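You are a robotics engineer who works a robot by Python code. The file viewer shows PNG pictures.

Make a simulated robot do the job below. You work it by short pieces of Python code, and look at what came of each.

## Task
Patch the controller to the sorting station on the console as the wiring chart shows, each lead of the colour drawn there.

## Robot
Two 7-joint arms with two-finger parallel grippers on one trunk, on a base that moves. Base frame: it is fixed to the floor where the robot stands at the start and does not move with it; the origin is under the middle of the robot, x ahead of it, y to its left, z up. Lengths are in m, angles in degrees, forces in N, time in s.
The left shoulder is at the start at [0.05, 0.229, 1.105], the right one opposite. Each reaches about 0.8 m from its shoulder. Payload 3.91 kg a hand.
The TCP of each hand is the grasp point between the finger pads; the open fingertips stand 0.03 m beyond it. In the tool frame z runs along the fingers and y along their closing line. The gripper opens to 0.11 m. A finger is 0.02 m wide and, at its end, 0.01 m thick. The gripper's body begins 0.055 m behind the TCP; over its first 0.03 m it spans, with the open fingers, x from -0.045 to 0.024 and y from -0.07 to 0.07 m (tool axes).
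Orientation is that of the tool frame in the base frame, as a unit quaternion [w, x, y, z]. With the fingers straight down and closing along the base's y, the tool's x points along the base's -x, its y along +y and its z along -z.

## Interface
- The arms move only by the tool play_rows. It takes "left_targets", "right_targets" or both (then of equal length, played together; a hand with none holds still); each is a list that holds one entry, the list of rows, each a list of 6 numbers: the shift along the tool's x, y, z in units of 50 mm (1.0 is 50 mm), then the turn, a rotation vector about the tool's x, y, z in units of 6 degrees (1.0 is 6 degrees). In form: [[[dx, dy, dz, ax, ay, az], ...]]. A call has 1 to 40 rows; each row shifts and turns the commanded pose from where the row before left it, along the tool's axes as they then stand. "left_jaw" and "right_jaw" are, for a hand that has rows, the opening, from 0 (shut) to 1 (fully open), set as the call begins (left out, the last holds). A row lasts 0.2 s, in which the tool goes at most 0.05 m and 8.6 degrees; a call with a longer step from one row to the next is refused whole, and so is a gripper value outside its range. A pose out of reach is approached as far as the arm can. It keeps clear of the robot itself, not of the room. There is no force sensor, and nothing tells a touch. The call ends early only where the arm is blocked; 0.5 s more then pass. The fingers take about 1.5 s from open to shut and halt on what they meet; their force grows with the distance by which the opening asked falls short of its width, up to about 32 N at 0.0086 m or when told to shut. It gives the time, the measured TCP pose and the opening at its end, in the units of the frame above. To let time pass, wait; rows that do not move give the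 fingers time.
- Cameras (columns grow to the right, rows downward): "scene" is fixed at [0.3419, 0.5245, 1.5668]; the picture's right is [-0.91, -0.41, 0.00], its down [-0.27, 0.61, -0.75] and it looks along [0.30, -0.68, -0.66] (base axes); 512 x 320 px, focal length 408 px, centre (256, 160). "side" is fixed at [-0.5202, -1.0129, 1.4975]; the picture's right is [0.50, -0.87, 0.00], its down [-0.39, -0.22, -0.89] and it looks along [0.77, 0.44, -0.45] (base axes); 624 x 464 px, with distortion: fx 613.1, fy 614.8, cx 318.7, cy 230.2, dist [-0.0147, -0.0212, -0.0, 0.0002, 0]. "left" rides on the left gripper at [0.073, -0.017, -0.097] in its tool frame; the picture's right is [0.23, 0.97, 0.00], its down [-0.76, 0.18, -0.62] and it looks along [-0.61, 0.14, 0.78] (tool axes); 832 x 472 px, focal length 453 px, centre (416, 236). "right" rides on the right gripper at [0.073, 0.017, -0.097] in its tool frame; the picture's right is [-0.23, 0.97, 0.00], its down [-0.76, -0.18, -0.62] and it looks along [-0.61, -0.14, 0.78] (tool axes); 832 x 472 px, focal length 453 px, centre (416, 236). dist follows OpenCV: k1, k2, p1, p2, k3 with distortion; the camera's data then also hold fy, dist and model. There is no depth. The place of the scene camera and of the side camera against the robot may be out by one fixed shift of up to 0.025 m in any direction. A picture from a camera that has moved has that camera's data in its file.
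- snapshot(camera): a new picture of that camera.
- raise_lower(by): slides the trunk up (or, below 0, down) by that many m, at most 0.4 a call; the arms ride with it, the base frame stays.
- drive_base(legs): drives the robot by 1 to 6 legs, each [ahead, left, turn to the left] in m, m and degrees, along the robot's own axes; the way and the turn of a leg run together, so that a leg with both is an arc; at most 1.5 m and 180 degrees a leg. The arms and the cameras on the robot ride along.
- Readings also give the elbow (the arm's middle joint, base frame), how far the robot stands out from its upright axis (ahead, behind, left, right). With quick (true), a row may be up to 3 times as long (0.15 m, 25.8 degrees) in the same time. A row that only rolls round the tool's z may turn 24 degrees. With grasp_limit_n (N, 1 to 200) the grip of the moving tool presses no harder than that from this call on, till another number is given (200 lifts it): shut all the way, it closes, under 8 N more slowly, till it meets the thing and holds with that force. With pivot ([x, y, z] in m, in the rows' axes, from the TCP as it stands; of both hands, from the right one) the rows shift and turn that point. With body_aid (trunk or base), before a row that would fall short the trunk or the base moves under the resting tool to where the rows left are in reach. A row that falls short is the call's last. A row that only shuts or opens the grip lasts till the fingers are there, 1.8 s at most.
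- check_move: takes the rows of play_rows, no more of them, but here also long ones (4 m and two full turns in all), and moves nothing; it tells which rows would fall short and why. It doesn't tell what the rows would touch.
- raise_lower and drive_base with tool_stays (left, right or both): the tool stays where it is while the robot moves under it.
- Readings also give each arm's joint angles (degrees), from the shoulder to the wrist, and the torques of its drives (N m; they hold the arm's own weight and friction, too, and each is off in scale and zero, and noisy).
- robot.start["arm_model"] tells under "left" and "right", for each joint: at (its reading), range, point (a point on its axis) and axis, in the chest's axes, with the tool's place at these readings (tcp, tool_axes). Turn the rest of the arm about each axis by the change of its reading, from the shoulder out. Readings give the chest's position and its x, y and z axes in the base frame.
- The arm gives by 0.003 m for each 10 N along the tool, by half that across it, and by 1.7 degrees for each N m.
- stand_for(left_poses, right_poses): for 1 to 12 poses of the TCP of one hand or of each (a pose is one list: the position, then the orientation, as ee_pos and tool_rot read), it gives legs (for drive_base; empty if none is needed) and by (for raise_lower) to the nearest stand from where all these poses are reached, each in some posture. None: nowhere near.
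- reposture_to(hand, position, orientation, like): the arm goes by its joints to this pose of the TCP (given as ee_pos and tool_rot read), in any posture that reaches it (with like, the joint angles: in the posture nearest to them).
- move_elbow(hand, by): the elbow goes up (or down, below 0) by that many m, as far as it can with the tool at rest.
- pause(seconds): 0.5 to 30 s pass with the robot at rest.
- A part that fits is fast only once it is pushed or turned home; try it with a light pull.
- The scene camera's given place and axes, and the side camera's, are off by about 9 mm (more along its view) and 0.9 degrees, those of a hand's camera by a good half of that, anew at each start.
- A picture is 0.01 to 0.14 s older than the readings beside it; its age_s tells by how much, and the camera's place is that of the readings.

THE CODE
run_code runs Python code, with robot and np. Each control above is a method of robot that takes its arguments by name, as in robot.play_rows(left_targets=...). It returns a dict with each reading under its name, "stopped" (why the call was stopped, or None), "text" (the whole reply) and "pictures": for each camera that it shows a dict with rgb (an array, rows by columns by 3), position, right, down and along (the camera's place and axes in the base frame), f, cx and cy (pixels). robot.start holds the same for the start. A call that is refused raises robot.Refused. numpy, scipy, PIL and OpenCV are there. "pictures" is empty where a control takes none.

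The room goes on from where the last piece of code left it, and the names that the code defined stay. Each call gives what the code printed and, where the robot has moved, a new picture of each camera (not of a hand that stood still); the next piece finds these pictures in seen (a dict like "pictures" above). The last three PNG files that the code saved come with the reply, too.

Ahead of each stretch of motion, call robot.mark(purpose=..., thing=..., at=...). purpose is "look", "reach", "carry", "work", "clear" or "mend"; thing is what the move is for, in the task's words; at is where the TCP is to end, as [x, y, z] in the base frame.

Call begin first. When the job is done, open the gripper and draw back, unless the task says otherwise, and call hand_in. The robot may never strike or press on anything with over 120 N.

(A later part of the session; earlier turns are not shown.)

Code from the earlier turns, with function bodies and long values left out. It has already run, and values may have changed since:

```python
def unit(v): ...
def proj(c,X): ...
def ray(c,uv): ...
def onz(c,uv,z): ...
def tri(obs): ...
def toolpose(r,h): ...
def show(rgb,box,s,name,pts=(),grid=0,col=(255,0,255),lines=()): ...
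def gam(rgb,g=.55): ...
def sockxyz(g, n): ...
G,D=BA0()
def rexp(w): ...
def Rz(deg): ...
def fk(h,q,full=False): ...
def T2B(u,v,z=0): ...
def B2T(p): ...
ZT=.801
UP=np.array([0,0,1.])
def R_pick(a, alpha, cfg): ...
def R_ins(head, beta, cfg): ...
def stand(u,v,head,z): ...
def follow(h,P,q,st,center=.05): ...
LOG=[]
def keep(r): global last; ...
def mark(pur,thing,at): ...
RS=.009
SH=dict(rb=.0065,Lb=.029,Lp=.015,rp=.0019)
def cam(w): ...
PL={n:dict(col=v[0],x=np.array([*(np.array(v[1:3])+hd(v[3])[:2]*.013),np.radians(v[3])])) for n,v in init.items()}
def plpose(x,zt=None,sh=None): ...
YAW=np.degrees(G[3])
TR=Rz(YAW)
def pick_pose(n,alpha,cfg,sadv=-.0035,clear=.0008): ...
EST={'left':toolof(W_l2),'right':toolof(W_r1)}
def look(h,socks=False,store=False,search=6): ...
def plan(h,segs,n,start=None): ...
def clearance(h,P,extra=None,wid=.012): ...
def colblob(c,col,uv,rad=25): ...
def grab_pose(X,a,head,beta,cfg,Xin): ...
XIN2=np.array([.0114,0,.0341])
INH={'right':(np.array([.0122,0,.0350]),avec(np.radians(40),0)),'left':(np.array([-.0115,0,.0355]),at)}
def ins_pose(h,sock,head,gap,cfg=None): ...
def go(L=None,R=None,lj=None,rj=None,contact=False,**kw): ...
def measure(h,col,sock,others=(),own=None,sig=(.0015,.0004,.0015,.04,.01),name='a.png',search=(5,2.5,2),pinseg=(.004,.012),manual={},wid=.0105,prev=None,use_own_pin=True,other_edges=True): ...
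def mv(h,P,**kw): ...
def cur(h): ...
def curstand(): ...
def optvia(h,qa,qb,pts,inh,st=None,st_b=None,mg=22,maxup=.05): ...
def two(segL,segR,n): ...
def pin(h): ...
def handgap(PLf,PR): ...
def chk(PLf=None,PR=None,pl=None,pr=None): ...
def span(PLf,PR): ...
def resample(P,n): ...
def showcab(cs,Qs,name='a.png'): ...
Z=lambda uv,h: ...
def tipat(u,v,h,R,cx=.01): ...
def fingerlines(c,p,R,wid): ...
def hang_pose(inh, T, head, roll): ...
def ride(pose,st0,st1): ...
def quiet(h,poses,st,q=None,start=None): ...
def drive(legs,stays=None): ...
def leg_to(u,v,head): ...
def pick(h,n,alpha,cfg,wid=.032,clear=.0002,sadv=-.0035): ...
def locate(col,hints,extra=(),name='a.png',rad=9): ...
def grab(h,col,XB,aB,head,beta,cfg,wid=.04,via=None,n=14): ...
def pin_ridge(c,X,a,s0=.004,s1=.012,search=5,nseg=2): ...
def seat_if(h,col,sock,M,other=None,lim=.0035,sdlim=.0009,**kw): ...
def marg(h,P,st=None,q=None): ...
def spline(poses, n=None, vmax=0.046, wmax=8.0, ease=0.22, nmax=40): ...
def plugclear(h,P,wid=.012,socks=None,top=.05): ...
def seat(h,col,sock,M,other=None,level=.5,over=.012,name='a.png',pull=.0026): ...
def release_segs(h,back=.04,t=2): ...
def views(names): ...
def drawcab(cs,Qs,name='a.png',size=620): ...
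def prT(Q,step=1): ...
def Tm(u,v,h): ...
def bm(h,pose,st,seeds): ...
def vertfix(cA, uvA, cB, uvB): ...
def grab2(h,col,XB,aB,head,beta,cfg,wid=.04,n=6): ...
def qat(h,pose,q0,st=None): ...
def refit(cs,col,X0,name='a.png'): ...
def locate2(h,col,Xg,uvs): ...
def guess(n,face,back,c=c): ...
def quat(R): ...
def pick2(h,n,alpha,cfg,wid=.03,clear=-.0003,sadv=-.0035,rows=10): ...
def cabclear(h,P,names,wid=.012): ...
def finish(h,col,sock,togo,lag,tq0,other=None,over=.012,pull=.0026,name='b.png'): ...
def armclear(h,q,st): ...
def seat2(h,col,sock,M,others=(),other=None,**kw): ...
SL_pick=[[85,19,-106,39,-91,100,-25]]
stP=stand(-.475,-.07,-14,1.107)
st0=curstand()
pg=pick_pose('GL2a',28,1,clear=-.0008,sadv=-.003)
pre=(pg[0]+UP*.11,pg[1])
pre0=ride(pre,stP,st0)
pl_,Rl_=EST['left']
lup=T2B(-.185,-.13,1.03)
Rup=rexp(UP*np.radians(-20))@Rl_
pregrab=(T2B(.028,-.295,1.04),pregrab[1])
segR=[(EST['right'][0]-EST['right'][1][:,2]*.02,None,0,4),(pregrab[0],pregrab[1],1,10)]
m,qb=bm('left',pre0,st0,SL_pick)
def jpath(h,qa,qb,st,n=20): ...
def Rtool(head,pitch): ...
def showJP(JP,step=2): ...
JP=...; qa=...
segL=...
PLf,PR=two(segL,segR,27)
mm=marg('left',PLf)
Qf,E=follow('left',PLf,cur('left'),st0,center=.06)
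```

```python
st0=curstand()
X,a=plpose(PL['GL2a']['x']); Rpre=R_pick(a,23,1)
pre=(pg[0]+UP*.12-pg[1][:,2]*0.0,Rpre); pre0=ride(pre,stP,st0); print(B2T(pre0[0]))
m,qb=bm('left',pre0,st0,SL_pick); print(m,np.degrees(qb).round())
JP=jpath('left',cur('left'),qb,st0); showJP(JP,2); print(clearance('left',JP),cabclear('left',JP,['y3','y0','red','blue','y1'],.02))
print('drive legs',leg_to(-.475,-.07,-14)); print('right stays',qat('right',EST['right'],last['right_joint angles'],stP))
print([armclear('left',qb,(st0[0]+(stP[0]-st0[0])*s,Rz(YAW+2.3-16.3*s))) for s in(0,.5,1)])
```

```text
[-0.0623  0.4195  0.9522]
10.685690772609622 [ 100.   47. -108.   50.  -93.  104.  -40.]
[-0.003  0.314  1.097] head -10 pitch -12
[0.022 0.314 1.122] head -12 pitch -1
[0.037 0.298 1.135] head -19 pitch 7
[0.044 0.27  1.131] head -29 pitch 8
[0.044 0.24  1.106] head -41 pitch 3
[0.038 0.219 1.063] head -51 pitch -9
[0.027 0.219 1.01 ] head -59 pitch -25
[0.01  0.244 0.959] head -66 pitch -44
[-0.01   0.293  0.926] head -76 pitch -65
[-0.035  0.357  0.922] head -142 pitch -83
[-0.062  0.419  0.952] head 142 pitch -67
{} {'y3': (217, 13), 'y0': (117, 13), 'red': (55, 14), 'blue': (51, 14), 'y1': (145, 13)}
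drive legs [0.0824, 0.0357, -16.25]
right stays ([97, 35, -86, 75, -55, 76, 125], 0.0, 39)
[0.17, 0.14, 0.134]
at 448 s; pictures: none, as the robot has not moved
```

```python
mark('reach','green lead for Q2-LAMP',pg[0])
r=keep(robot.reposture_to(hand='left',position=[float(v) for v in pre0[0]],orientation=quat(pre0[1]),like=[float(v) for v in np.degrees(qb)]))
print(r['clock'],r['left_joint angles'],B2T(np.array(r['left_ee_pos'])),r['stopped'])
EST['left']=toolpose(r,'left')
if not r['stopped'] and r['left_joint angles'][5]>60:
    r=drive([leg_to(-.475,-.07,-14)],stays='right'); print(r['left_joint angles'])
```

```text
451.8 [102.5, 46.7, -112.9, 50.7, -89.2, 102.7, -40.0] [-0.0625  0.4191  0.952 ] None
t 454.9 stand T [-0.478 -0.074  1.107] heading -14.4 L [0.146 0.286 0.952] R [ 0.026 -0.295  1.04 ] [91.2, 34.0, -76.8, 75.3, -61.9, 79.6, 127.7] [0.638, 0.295, 0.544, 0.455]
[102.5, 46.6, -112.9, 50.6, -89.2, 102.7, -40.0]
at 455 s; pictures: scene, left, side
```

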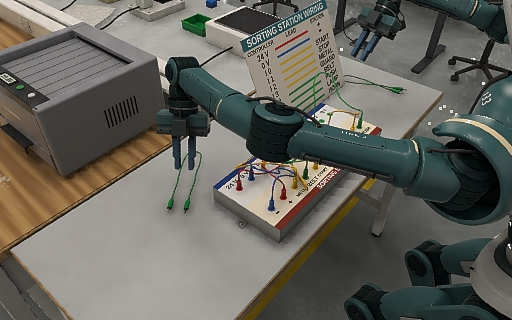

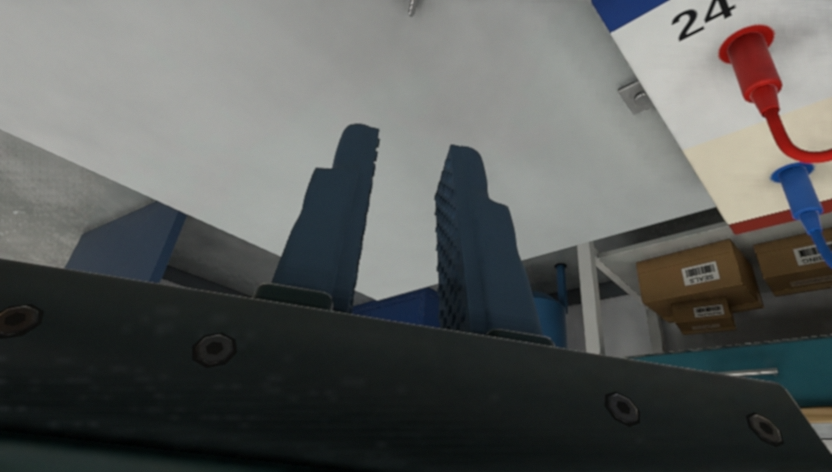

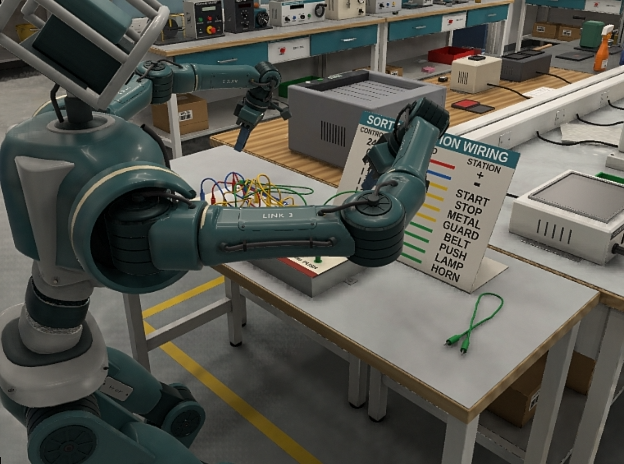

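```python
w=look('left'); c=cam(w); X,a=plpose(PL['GL2a']['x'])
print(proj(c,X+a*SH['Lp']),proj(c,X+a*SH['Lp']*.5),proj(c,sockxyz(G,'24V')))
show(gam(c['rgb'],.7),(370,0,460,50),10,'a.png',pts=[proj(c,X+a*SH['Lp'])],grid=10)
pg=pick_pose('GL2a',28,1,clear=-.0008,sadv=-.003)
print(clearance('left',[pg],wid=.028)); print(qat('left',pg,last['left_joint angles']))
```

```text
[415.0786  15.2982] [417.915    2.1937] [749.826  45.945]
{('finger', 'table'): (-0.8, 0)}
([84, 41, -106, 39, -96, 95, -41], 0.0, 20)
at 455 s; pictures: a.png
```

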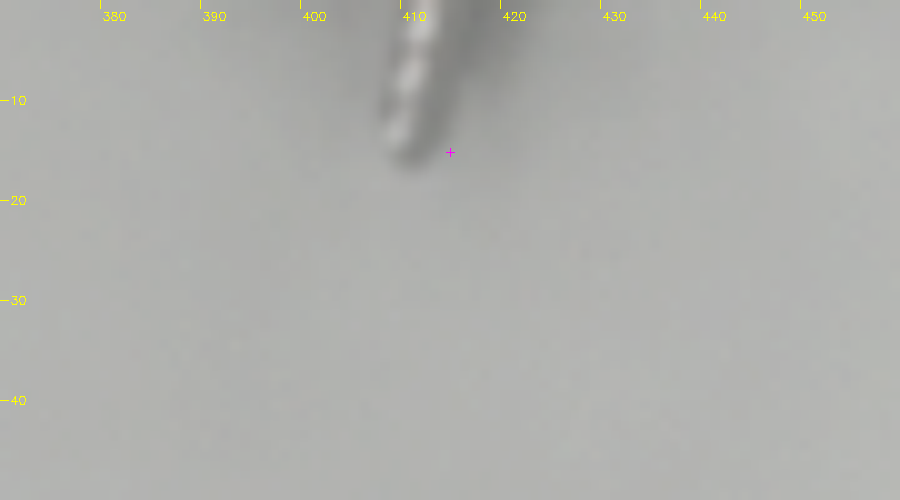

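```python
tipo=onz(c,(410.8,16),ZT+.006); d=tipo-(X+a*SH['Lp']); print(d*1e3)
PL['GL2a']['x'][:2]+=d[:2]*.9; PL['GL2a']['x'][2]-=np.radians(1)
pg=pick_pose('GL2a',28,1,clear=-.0008,sadv=-.003); mark('reach','green lead for Q2-LAMP',pg[0])
ok=pick2('left','GL2a',28,1,wid=.028,clear=-.0008,sadv=-.003); print(ok,INH['left'])
```

```text
[1.6164 1.5045 0.12  ]
left 10 rows {('finger', 'table'): (-0.8, 10)}
hands apart 0.456
every row is in reach
left t 457.0 off mm [-1.  1. -1.] deg [-0.13 -0.01 -0.13] w 0.0285 q [87.0, 40.5, -113.9, 40.1, -90.1, 92.5, -41.7] chest z 1.1074
in hand X mm [-12.69   0.44  37.22] beta,gam [-62.6   0.8] sd [0.26 0.05 0.37] [0.4 0.1] tip [-25.57   0.64  43.88] [(92, 0.14)]
planned [-11.4  -0.   33.8]
trim [-0.9  2.6 -1.5]
left t 457.8 off mm [-0.2 -2.   0.8] deg [-0.02 -0.05 -0.2 ] w 0.0104 q [87.0, 40.6, -113.9, 40.4, -90.1, 92.4, -41.6] chest z 1.1074
in hand X mm [-11.22  -0.58  34.79] beta,gam [-61.8   0. ] sd [0.36 0.11 0.53] [0.6 0.5] tip [-24.    -0.58  41.64] [(21, 0.34)]
True (array([-0.0112, -0.0006,  0.0348]), array([-0.8815,  0.0002,  0.4722]))
at 458 s; pictures: scene, left, side, a.png
```

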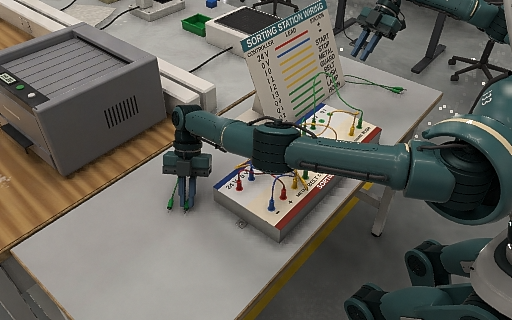

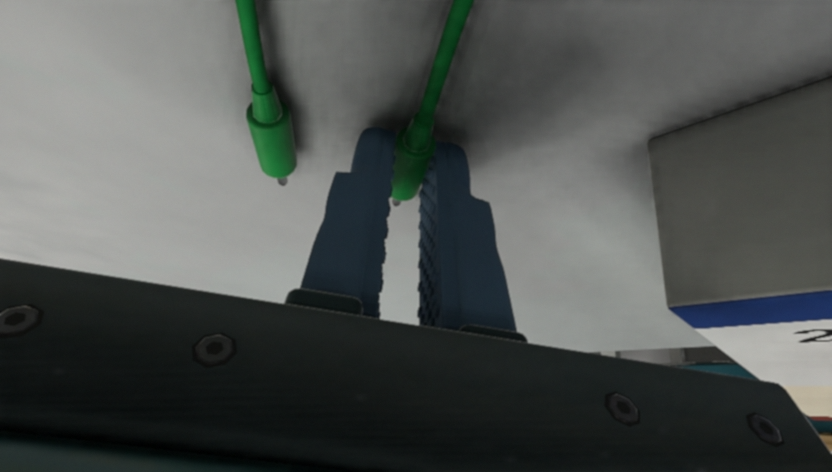

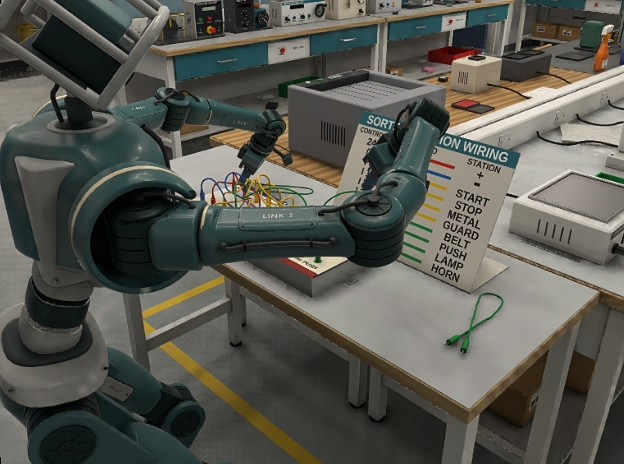

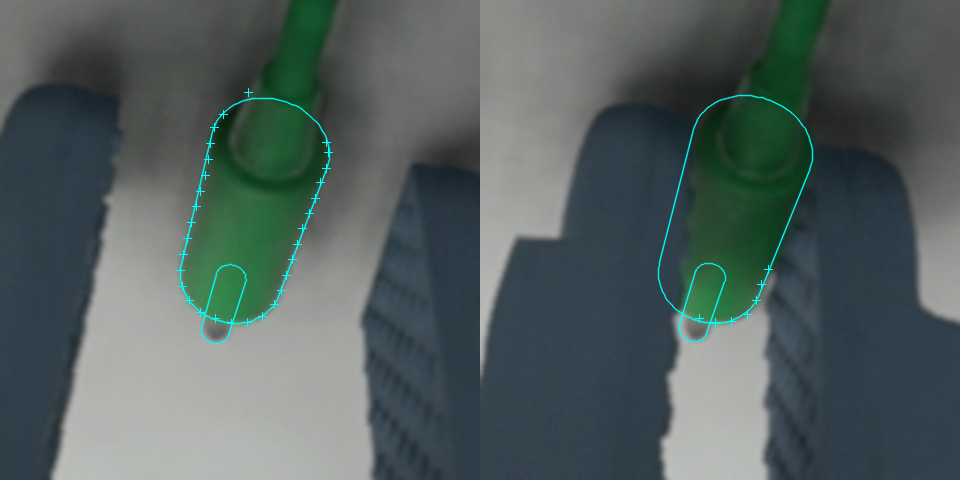

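```python
stW=stand(-.58,-.17,13,1.107); st0=curstand(); inh=INH['left']
for hd_ in(-20,-30,-40):
    hp=hang_pose(inh,T2B(.022,-.196,1.335),hd_,28)
    print(hd_,qat('left',hp,[106,12,-54,81,-122,66,60]),qat('left',hp,[106,12,-54,81,-122,66,60],stW))
for r in LOG:
    if r['left_ee_pos'][2]>1.3 and r['left_joint angles'][5]>0:
        p,R=toolpose(r,'left'); zT=TR.T@R[:,2]; print(r['clock'],B2T(p).round(3),'head %.0f pitch %.0f'%(np.degrees(np.arctan2(zT[1],zT[0])),np.degrees(np.arcsin(zT[2]))),np.round(r['left_joint angles']).astype(int).tolist(),B2T(np.array(r['chest position'])).round(2),round(r['robot x, y, heading'][2]-YAW),'R',B2T(np.array(r['right_ee_pos'])).round(3))
```

```text
-20 ([128, 25, -76, 99, -116, 77, 91], 0.0, 38) ([118, 3, -72, 64, -104, 51, 57], 0.0, 26)
-30 ([121, 30, -71, 103, -119, 71, 83], 0.0, 41) ([113, 6, -67, 65, -99, 46, 44], 0.0, 29)
-40 ([114, 33, -64, 105, -119, 63, 72], 0.0, 39) ([108, 6, -62, 63, -90, 43, 25], 0.0, 29)
160.1 [-0.042  0.312  1.335] head -37 pitch 13 [100, 36, -71, 89, -98, 13, 69] [-0.59  0.12  1.11] 16 R [ 0.023 -0.011  0.979]
162.1 [-0.043  0.312  1.335] head -37 pitch 13 [100, 36, -71, 89, -98, 13, 69] [-0.59  0.12  1.11] 16 R [ 0.023 -0.011  0.979]
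164.3 [-0.043  0.312  1.335] head -37 pitch 13 [100, 36, -71, 89, -98, 13, 69] [-0.59  0.12  1.11] 16 R [ 0.023 -0.011  0.979]
167.9 [-0.043  0.312  1.335] head -37 pitch 13 [100, 36, -71, 89, -98, 13, 69] [-0.59  0.12  1.11] 16 R [-0.006  0.348  0.988]
168.9 [-0.043  0.312  1.335] head -37 pitch 13 [100, 36, -71, 89, -98, 13, 69] [-0.59  0.12  1.11] 16 R [-0.006  0.348  0.989]
255.9 [-0.005  0.038  1.339] head -37 pitch -8 [149, 26, -98, 113, -114, 56, 118] [-0.41  0.15  1.11] -10 R [ 0.008 -0.26   1.044]
260.1 [-0.005  0.035  1.338] head -37 pitch -9 [127, -4, -95, 61, -94, 26, 72] [-0.59  0.13  1.11] 12 R [-0.045 -0.082  1.044]
262.5 [-0.004  0.035  1.338] head -38 pitch -8 [128, -4, -95, 61, -94, 26, 72] [-0.59  0.13  1.11] 12 R [ 0.032 -0.049  1.015]
264.0 [-0.004  0.035  1.338] head -37 pitch -9 [128, -4, -95, 61, -94, 26, 72] [-0.59  0.13  1.11] 12 R [ 0.05  -0.004  1.014]
265.0 [-0.004  0.036  1.338] head -37 pitch -8 [127, -4, -95, 61, -94, 26, 72] [-0.59  0.13  1.11] 12 R [ 0.05  -0.004  1.014]
at 458 s; pictures: none, as the robot has not moved
```

```python
hp=hang_pose(inh,T2B(.022,-.196,1.335),-30,28)
p0,R0=EST['left']; up1=(p0+UP*.05,R0)
qa=np.radians(qat('left',up1,last['left_joint angles'])[0]); qb=np.radians(qat('left',hp,[106,12,-54,81,-122,66,60])[0]); print(np.degrees(qa),np.degrees(qb))
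vias=optvia('left',qa,qb,[T2B(.15,.31,1.0),T2B(.145,.31,1.17),T2B(.11,.25,1.32),T2B(.06,.05,1.345)],inh)
P=spline([EST['left'],up1]+vias+[hp]); print(len(P)-1); print(marg('left',P))
for p,R in P[::4]: print(B2T(p+R@inh[0]).round(3),(TR.T@R@inh[1]).round(2))
if len(P)<=41: chk(P,None)
```

```text
[  91.   44. -109.   44.  -95.   99.  -42.] [ 121.   30.  -71.  103. -119.   71.   83.]
   via [113, 62, -104, 65, -87, 93, -27] tool head 15 pitch -82 pin(T) [-0.58  0.61 -0.54]
   via [127, 69, -91, 69, -88, 93, -13] tool head -17 pitch -57 pin(T) [-0.39  0.3  -0.87]
   via [134, 65, -77, 75, -91, 93, 9] tool head -19 pitch -37 pin(T) [-0.15  0.01 -0.99]
   via [129, 55, -69, 97, -94, 85, 46] tool head -27 pitch -27 pin(T) [-0.06 -0.2  -0.98]
33
(0.0, [22, 17, 14, 19, 21, 21, 22, 27, 33, 39, 41, 41], [126, 31, -77, 103, -116, 66, 85])
[0.132 0.317 0.803] [-0.57  0.82 -0.  ]
[0.132 0.317 0.863] [-0.57  0.82 -0.01]
[0.145 0.312 0.961] [-0.61  0.7  -0.37]
[0.15  0.311 1.092] [-0.49  0.44 -0.75]
[0.134 0.292 1.249] [-0.28  0.17 -0.94]
[0.094 0.206 1.331] [-0.1  -0.06 -0.99]
[0.059 0.044 1.345] [-0.06 -0.2  -0.98]
[ 0.033 -0.104  1.343] [-0.02 -0.37 -0.93]
[ 0.022 -0.192  1.335] [-0.   -0.47 -0.89]
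left 33 rows {('finger', 'table'): (-2.6, 0)}
hands apart 0.197
every row is in reach
at 458 s; pictures: scene, side
```

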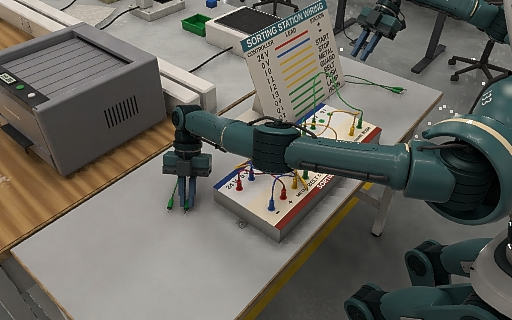

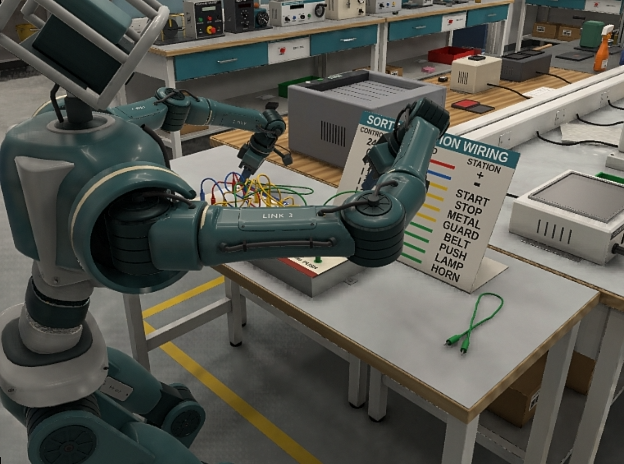

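```python
P=spline([EST['left'],up1]+vias+[hp],n=39)
mark('carry','green lead for Q2-LAMP',hp[0]); r=go(L=P)
print(leg_to(-.58,-.17,13))
if not r['stopped']:
    r=drive([leg_to(-.58,-.17,13)],stays='both'); print(r['left_joint angles'])
```

```text
left t 465.9 off mm [-0.3  1.3 -0.4] deg [ 0.12 -0.12 -0.22] w 0.0104 q [133.2, 31.5, -85.7, 102.6, -112.4, 60.7, 88.1] chest z 1.1076
[-0.099, -0.0962, 27.45]
t 470.2 stand T [-0.578 -0.166  1.107] heading 12.0 L [-0.001 -0.184  1.351] R [ 0.023 -0.307  1.04 ] [90.6, 56.5, -76.2, 81.7, -66.0, 74.6, 138.0] [0.602, 0.295, 0.316, 0.54]
[119.3, 7.2, -78.9, 65.7, -90.7, 38.8, 46.2]
at 470 s; pictures: scene, right, left, side
```

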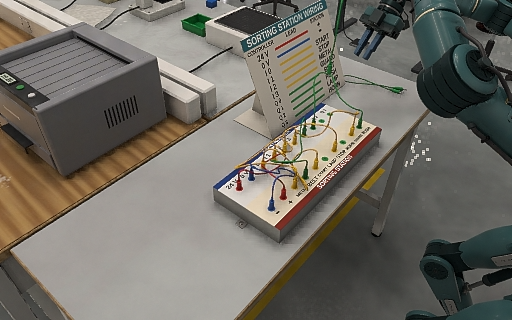

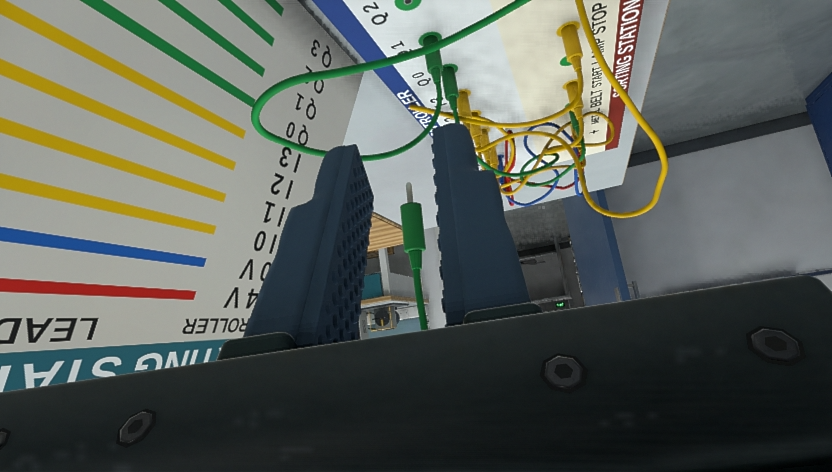

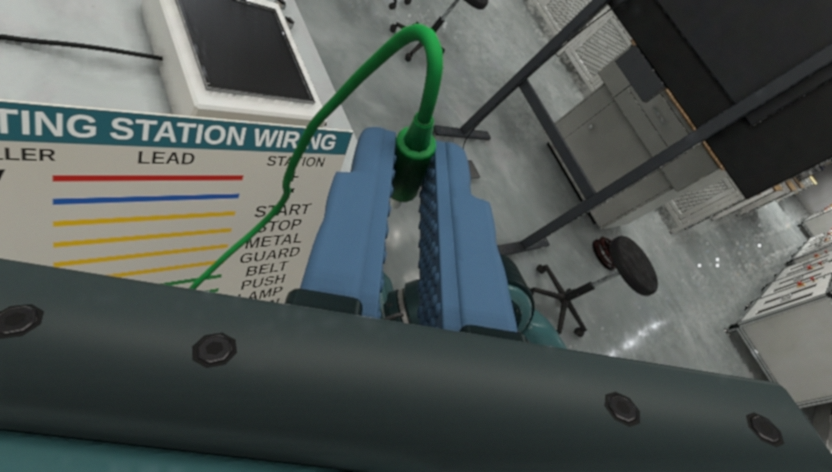

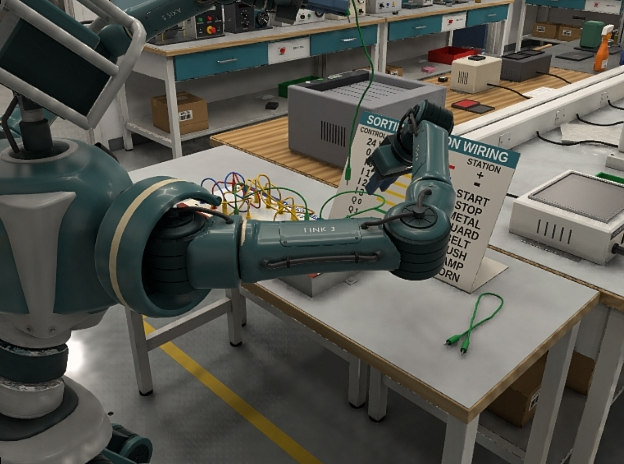

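```python
cs=views(['side','right','scene'])
ob=[(cs[0],colblob(cs[0],'green',(348,173),8)),(cs[1],colblob(cs[1],'green',(413,227),24))]
Xc,e=tri(ob); print(B2T(Xc),np.round(e,1).tolist(),proj(cs[2],Xc))
XB,aB=refit(cs,'green',Xc-UP*.0135)
```

```text
right sees [] mean shift px 
[ 0.062  -0.1845  1.0097] [[-0.0, 0.0], [-0.0, 0.2]] [329.508   68.6091]
plug T [ 0.0617 -0.1834  0.996 ] dir [-0.016  0.078 -0.997] 103 [23, 83, 18]
at 471 s; pictures: a.png
```

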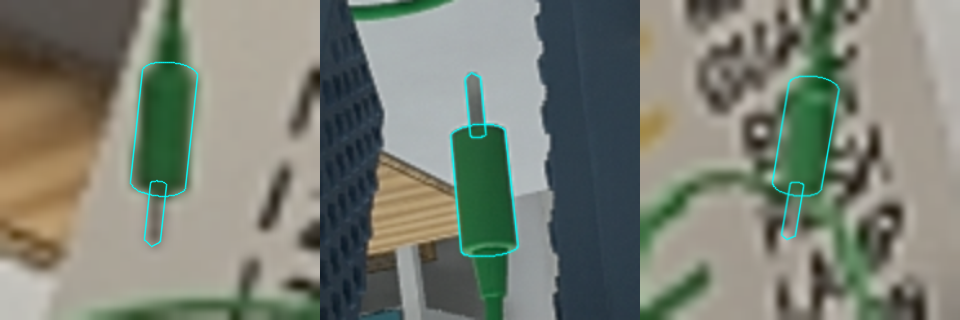

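```python
pb,Rb=grab_pose(XB,unit(aB*.6-UP*.4),78,39,2,XIN2); print(B2T(pb),cabclear('right',[(pb,Rb)],['g1'],.04))
ok=grab2('right','green',XB,aB,78,39,2,n=9); print(ok,INH['right'])
```

```text
[ 0.0594 -0.1973  1.029 ] {'g1': (47, 0)}
right 9 rows {}
hands apart 0.147
every row is in reach
right t 472.9 off mm [-0.9  0.9  0.8] deg [-0.18  0.15 -0.2 ] w 0.0404 q [90.1, 39.0, -77.5, 69.7, -69.1, 68.8, 142.6] chest z 1.1073
in hand X mm [12.71 -0.12 33.85] beta,gam [37.3  0.4] sd [0.16 0.05 0.25] [1.1 0.2] tip [21.49 -0.01 45.39] [(100, 0.06)]
off mm [ 1.3 -0.1 -0.2]
right t 473.9 off mm [-0.5  0.6  0.6] deg [-0.13  0.11 -0.14] w 0.0102 q [90.1, 39.0, -77.5, 69.7, -69.1, 68.8, 142.6] chest z 1.1073
in hand X mm [12.84  0.07 33.56] beta,gam [37.2  0. ] sd [0.21 0.08 0.49] [1.2 0.5] tip [21.6   0.08 45.11] [(42, 0.13)]
True (array([0.0128, 0.0001, 0.0336]), array([0.6042, 0.0006, 0.7968]))
at 474 s; pictures: scene, right, side, a.png
```

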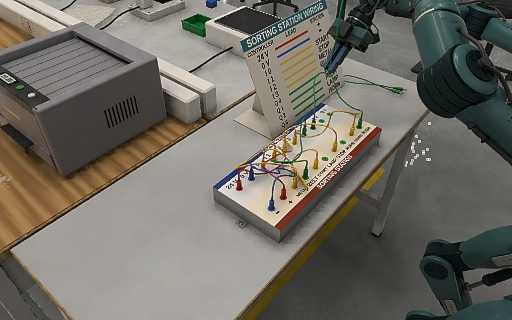

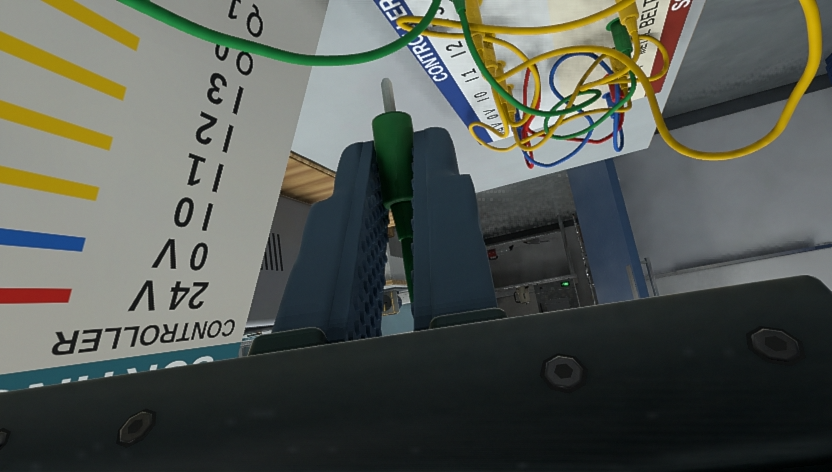

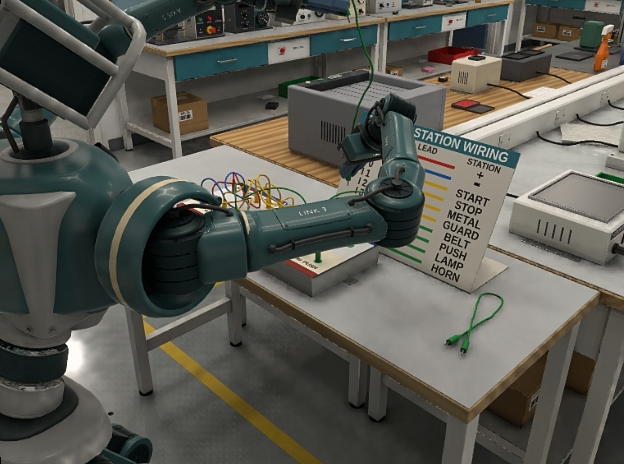

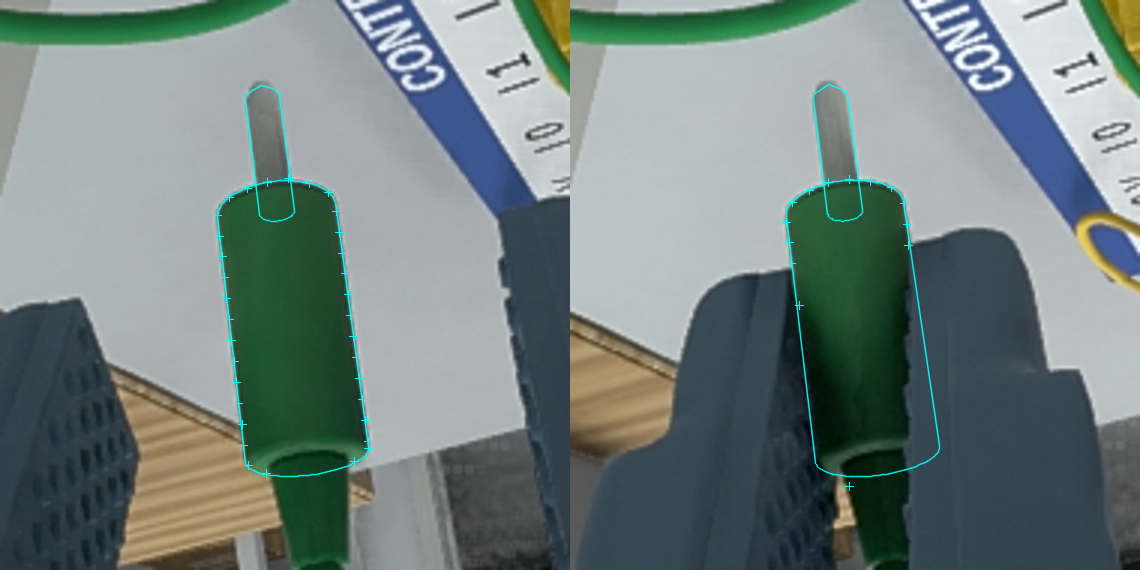

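```python
ph,Rh=ins_pose('right','Q2',86,SH['Lp']+.004)
hl=hang_pose(INH['left'],T2B(.06,-.05,1.15),-32,15)
segR=[(np.r_[ph[:2],EST['right'][0][2]],Rh,0,6),(ph,None,3,15)]
segL=[(hl[0],hl[1],0,14)]
PLf,PR=two(segL,segR,15)
print(span(PLf,PR)); print(marg('left',PLf),marg('right',PR)); print(plugclear('right',PR),cabclear('right',PR,['g1','y3']),cabclear('left',PLf,['y3']))
if chk(PLf,PR,pr=pin('right')) and span(PLf,PR).max()<.36:
    mark('carry','green plug to Q2',ph); r=go(L=PLf,R=PR)
```

```text
[0.34 0.33 0.31 0.28 0.28 0.28 0.3  0.3 ]
(0.0, [30, 33, 40, 47, 51, 52], [100, 29, -82, 81, -89, 34, 20]) (0.0, [30, 33, 36, 38, 41, 42], [81, 34, -84, 66, -70, 62, 130])
{'Q1': 24.0} {'g1': (5, 14), 'y3': (57, 15)} {'y3': (160, 14)}
left 15 rows {}
right 15 rows {('pin', 'console'): (4.0, 15)}
hands apart 0.107
every row is in reach
left t 477.3 off mm [ 0.9 -1.2  2. ] deg [-0.03 -0.14  0.07] w 0.0104 q [100.8, 28.9, -82.6, 81.1, -89.7, 33.7, 21.0] chest z 1.1073
right t 477.3 off mm [-0.2  0.8 -1.5] deg [-0.02 -0.22 -0.03] w 0.0101 q [79.2, 34.1, -80.8, 66.7, -72.4, 62.5, 131.0] chest z 1.1073
at 477 s; pictures: scene, right, left, side
```

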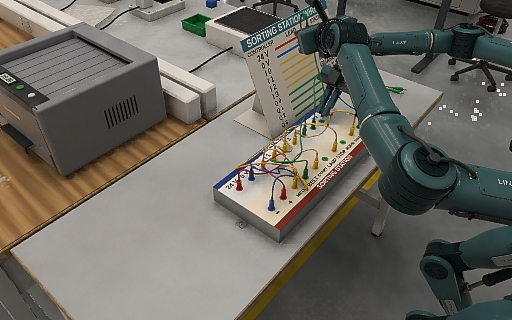

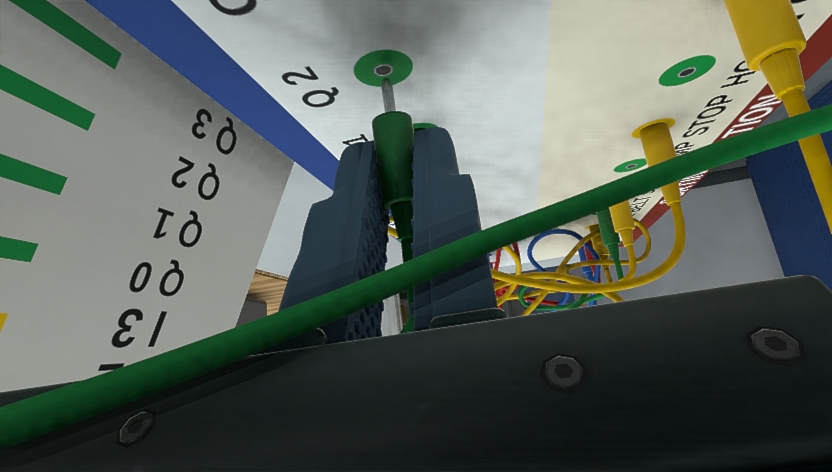

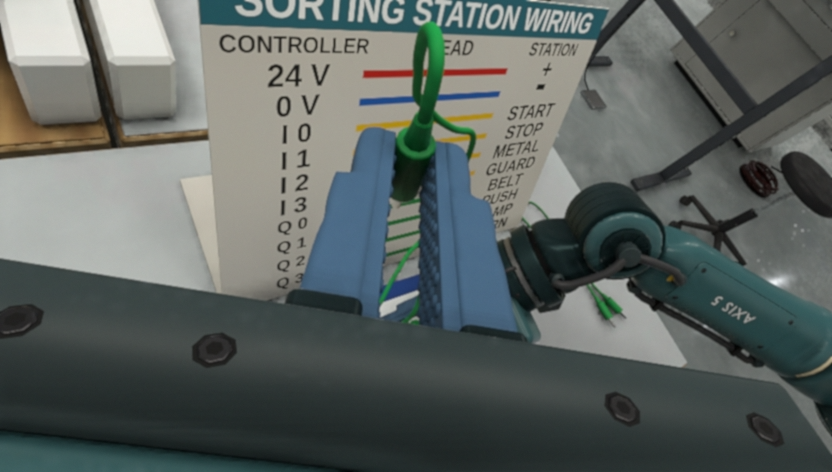

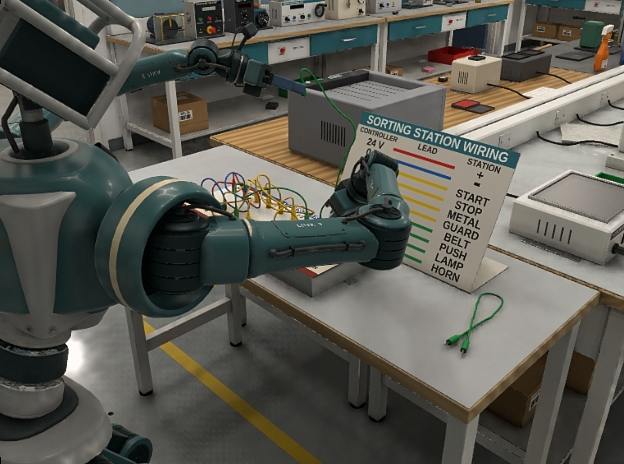

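```python
M=measure('right','green','Q2',['scene'],sig=(.0005,.0003,.0007,.02,.01),other_edges=False)
```

```text
right sees ['Q2', 'LAMP', 'HORN'] mean shift px [-0.8  0.9]
   scene sees ['Q2', 'LAMP', 'HORN'] mean shift px [0. 0.]
right Q2 tip-socket (u,v,z) mm [-0.16  1.24  2.78] sd [0.15 0.57 0.32] tilt(T) deg [0.  0.1]
   in hand [12.81  0.05 33.56] [37.1  0. ] tool off [ 0.2  0.9 -0.8] edges [34, 0] pins [[(145, 0.94, -0.06), (136, 0.96, 0.07)], []]
at 477 s; pictures: a.png
```

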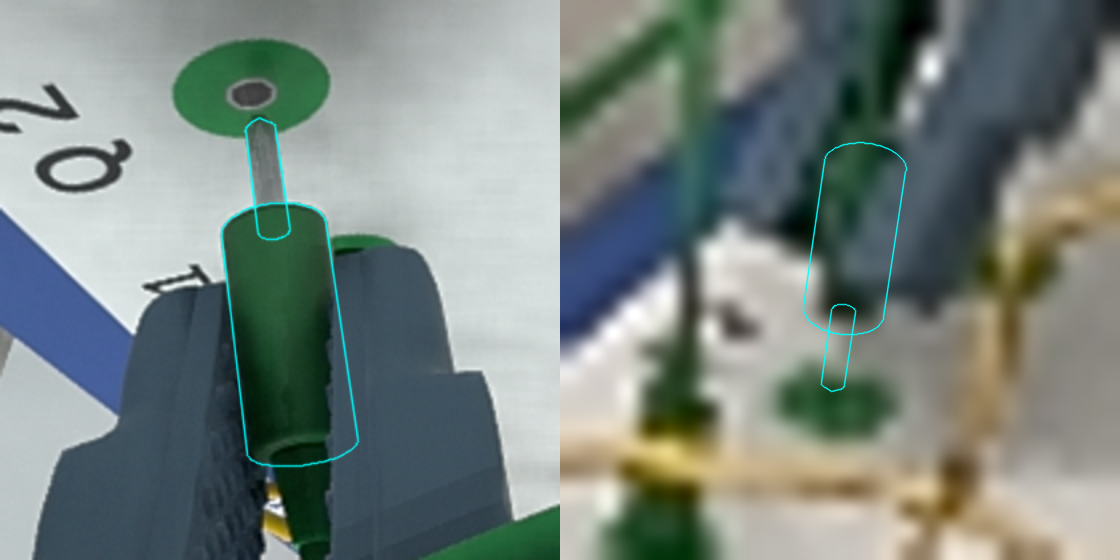

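```python
M2=dict(M); M2['tp']=(M['tp'][0]-TR[:,1]*.0003,M['tp'][1])
ok=seat('right','green','Q2',M2,None,name='b.png'); print(ok)
```

```text
right t 478.6 off mm [-0.3  0.1  2.9] deg [ 0.16 -0.09 -0.28] w 0.0101 q [78.6, 33.9, -80.7, 66.1, -72.2, 62.3, 130.3] chest z 1.1074
 in the mouth: lag mm 3.2 force [ 0.8  0.2 -4.8]
NOT IN
False
at 479 s; pictures: scene, right, side
```

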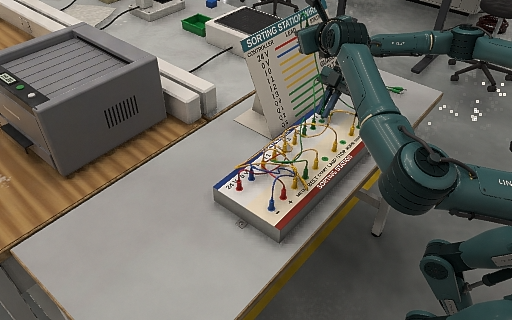

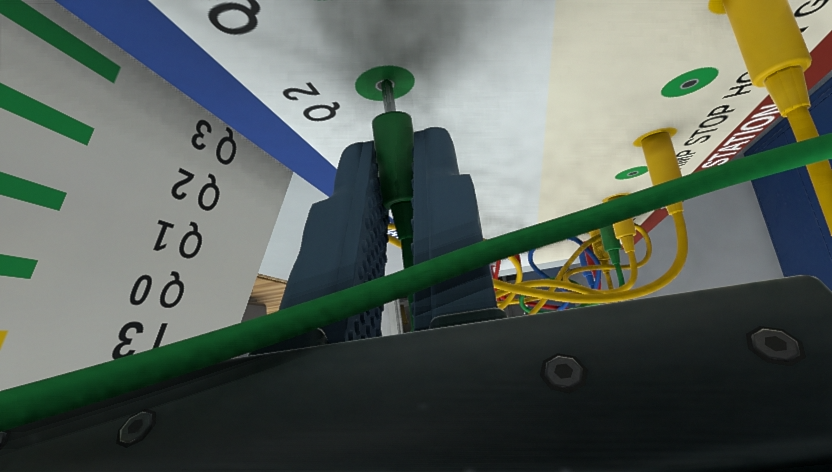

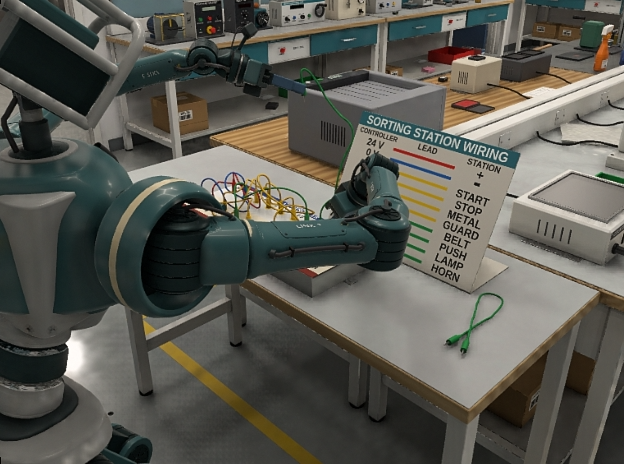

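```python
w=look('right'); im=show(gam(w['c']['rgb'],.7),(345,55,425,125),12,'b.png',grid=10)
eC=EST['right']; EST['right']=(eC[0]+UP*.0032,eC[1])
M3=measure('right','green','Q2',['scene'],sig=(.0004,.0003,.0005,.012,.008),other_edges=False)
EST['right']=eC
print(LOG[-2]['right_joint torques'],last['right_joint torques'])
```

```text
right sees ['Q2', 'LAMP', 'HORN'] mean shift px [-0.9 -1. ]
   scene sees ['Q2', 'LAMP', 'HORN'] mean shift px [0. 0.]
right Q2 tip-socket (u,v,z) mm [-0.28  0.89 -2.1 ] sd [0.17 0.47 0.31] tilt(T) deg [-0.   0.3]
   in hand [12.79  0.06 33.59] [37.1 -0.1] tool off [ 0.   0.7 -0.3] edges [36, 0] pins [[(118, 0.95, -0.1), (38, 0.97, 0.32)], []]
[16.46, 1.14, 5.92, 1.3, 0.41, -0.32, 0.0] [14.13, 0.98, 3.92, 0.7, -0.11, 0.22, 0.0]
at 479 s; pictures: b.png, a.png
```

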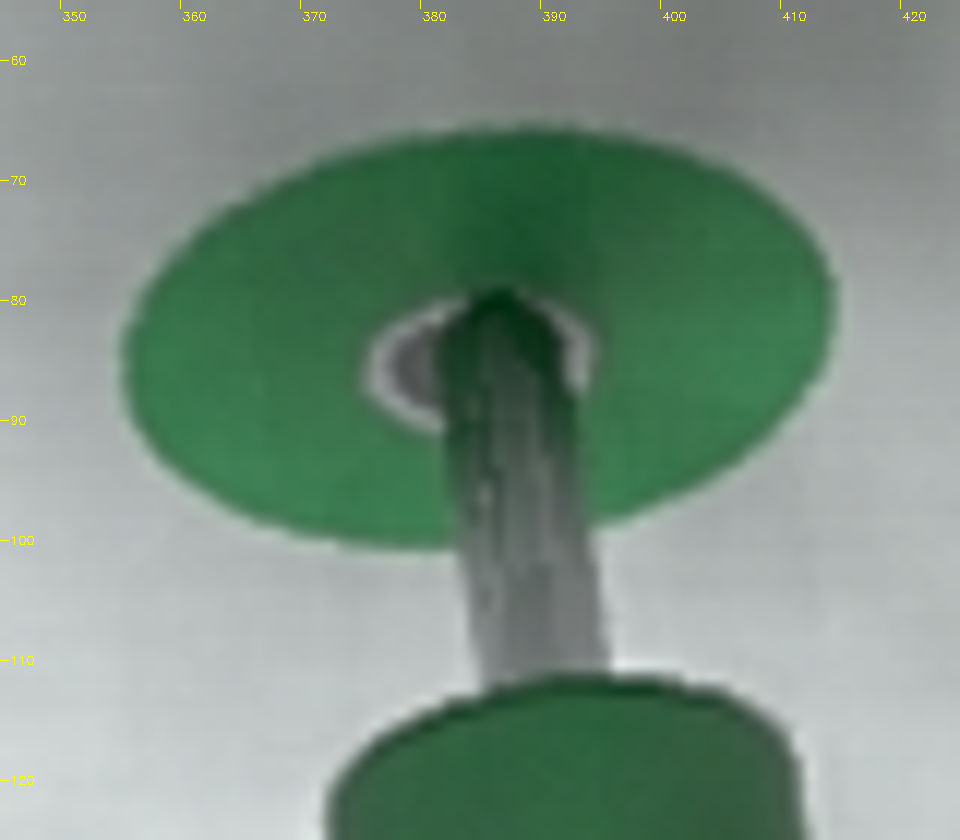

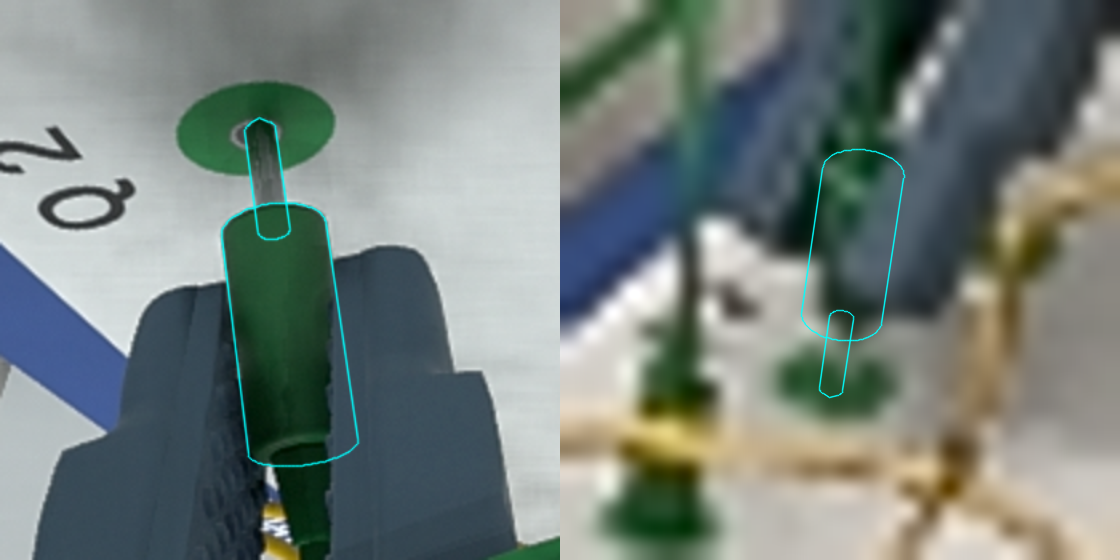

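```python
EST['right']=(eC[0]+UP*.0032,eC[1]); w=look('right',socks=True); c=cam(w); EST['right']=eC
print(w['socks']['Q2'],proj(c,sockxyz(G,'Q2')),RS)
zs=sockxyz(G,'Q2')[2]
for tp in[(386.5,79.2),(386.6,80.2)]:
    d=onz(c,tp,zs)-onz(c,w['socks']['Q2'][0],zs); print((TR.T@d*1e3).round(2))
dr=ray(c,(386.5,79.2)); print(np.degrees(np.arcsin(dr[2])))
print('readings vs EST', (TR.T@(np.array(LOG[-2]['right_ee_pos'])-ph)*1e3).round(1))
```

```text
right sees ['Q2', 'LAMP', 'HORN'] mean shift px [-0.9 -1. ]
(array([385.0952,  84.3377]), np.float64(0.009037450610392028), np.float64(0.6875)) [386.8367  84.5739] 0.009
[-1.16 -2.31  0.  ]
[-1.04 -1.82  0.  ]
-34.268155951536954
readings vs EST [-0.5  0.7 -1.5]
at 479 s; pictures: none, as the robot has not moved
```

```python
p,R=EST['right']; p1=p+UP*.0060; p2=p1+TR[:,0]*.0011+TR[:,1]*.0024
mark('mend','green plug into Q2',p2)
z_contact=last['right_ee_pos'][2]
r=mv('right',plan('right',[(p1,None,0,2),(p2,None,1.2,3)],3),contact=True)
print('rose',r['right_ee_pos'][2]-z_contact, r['right_joint torques'])
w=look('right',socks=True); c=cam(w); print(w['socks']['Q2']); show(gam(w['c']['rgb'],.7),(345,45,425,115),12,'b.png',grid=10);
```

```text
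right t 479.6 off mm [-1.   0.3  2.7] deg [-0.09  0.14 -0.03] w 0.0101 q [79.3, 33.6, -80.8, 65.9, -72.3, 62.9, 130.9] chest z 1.1073
rose 0.005800000000000027 [16.33, 0.31, 5.66, 1.01, 0.34, -0.46, 0.04]
   right sees ['Q2', 'LAMP', 'HORN'] mean shift px [-4.1 -2.8]
(array([383.1728,  68.4513]), np.float64(0.00887080632643154), np.float64(0.9583333333333334))
at 480 s; pictures: scene, right, side, b.png
```

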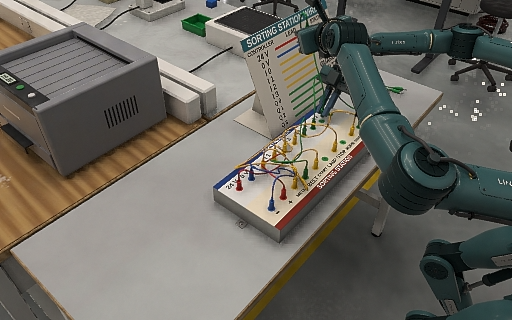

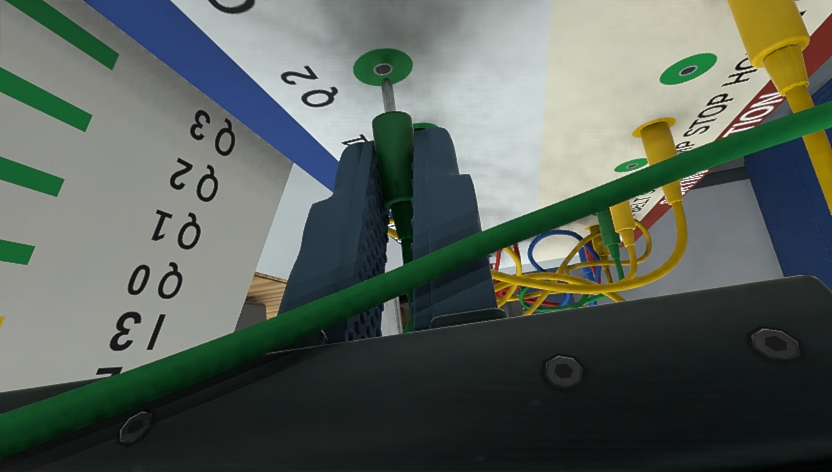

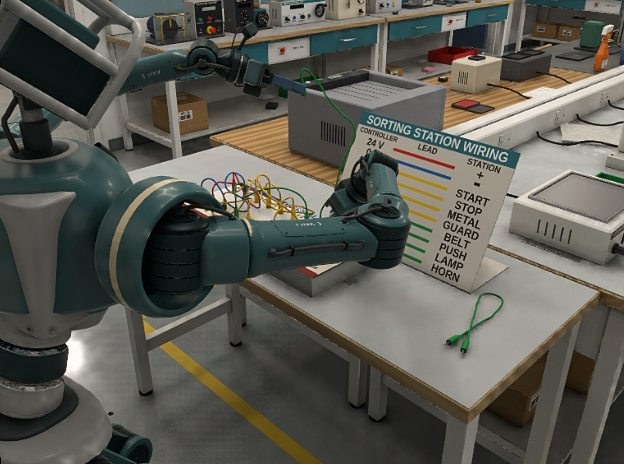

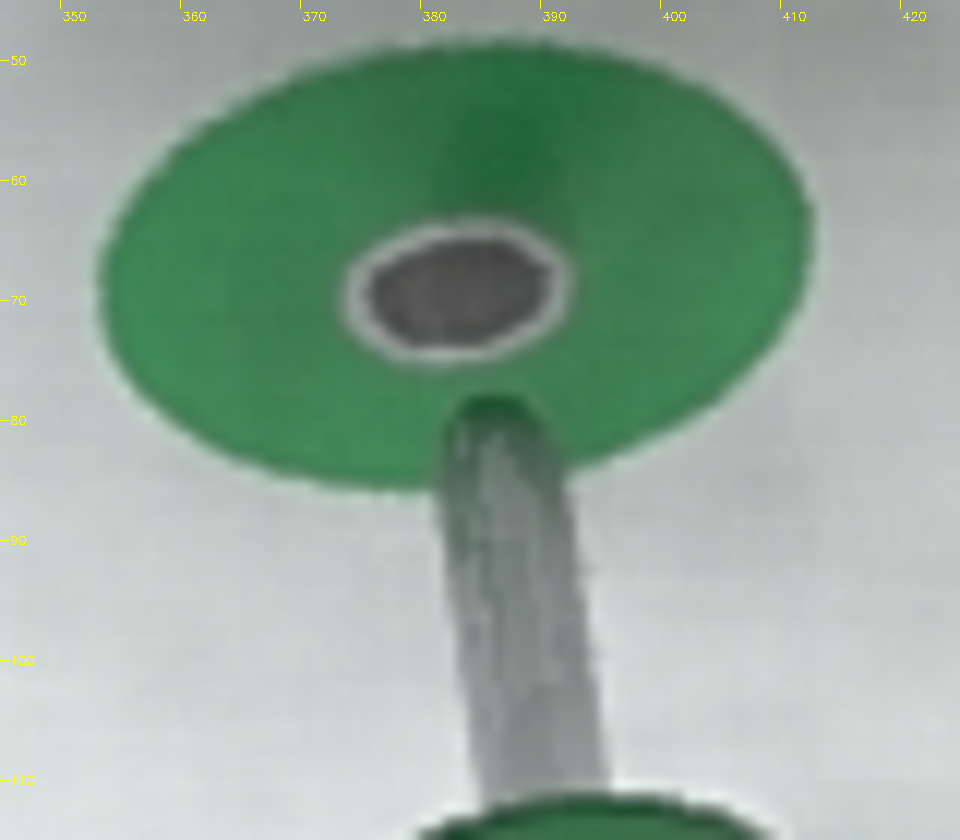

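```python
print([list(r['pictures'].keys()) for r in LOG[-3:]])
for r in LOG[-3:]:
    st=(np.array(r['chest position']),np.array(r['chest axes']).T); p,R=fk('right',np.radians(r['right_joint angles']))
    print((TR.T@(np.array(r['right_ee_pos'])-ph)*1e3).round(1),(TR.T@(st[0]+st[1]@p-ph)*1e3).round(1))
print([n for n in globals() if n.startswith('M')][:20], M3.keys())
```

```text
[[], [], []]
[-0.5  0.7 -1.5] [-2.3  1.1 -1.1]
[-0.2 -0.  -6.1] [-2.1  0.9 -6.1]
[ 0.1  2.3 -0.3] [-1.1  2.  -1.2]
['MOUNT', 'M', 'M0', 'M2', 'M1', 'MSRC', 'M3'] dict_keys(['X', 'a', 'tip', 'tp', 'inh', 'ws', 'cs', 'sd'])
at 480 s; pictures: none, as the robot has not moved
```

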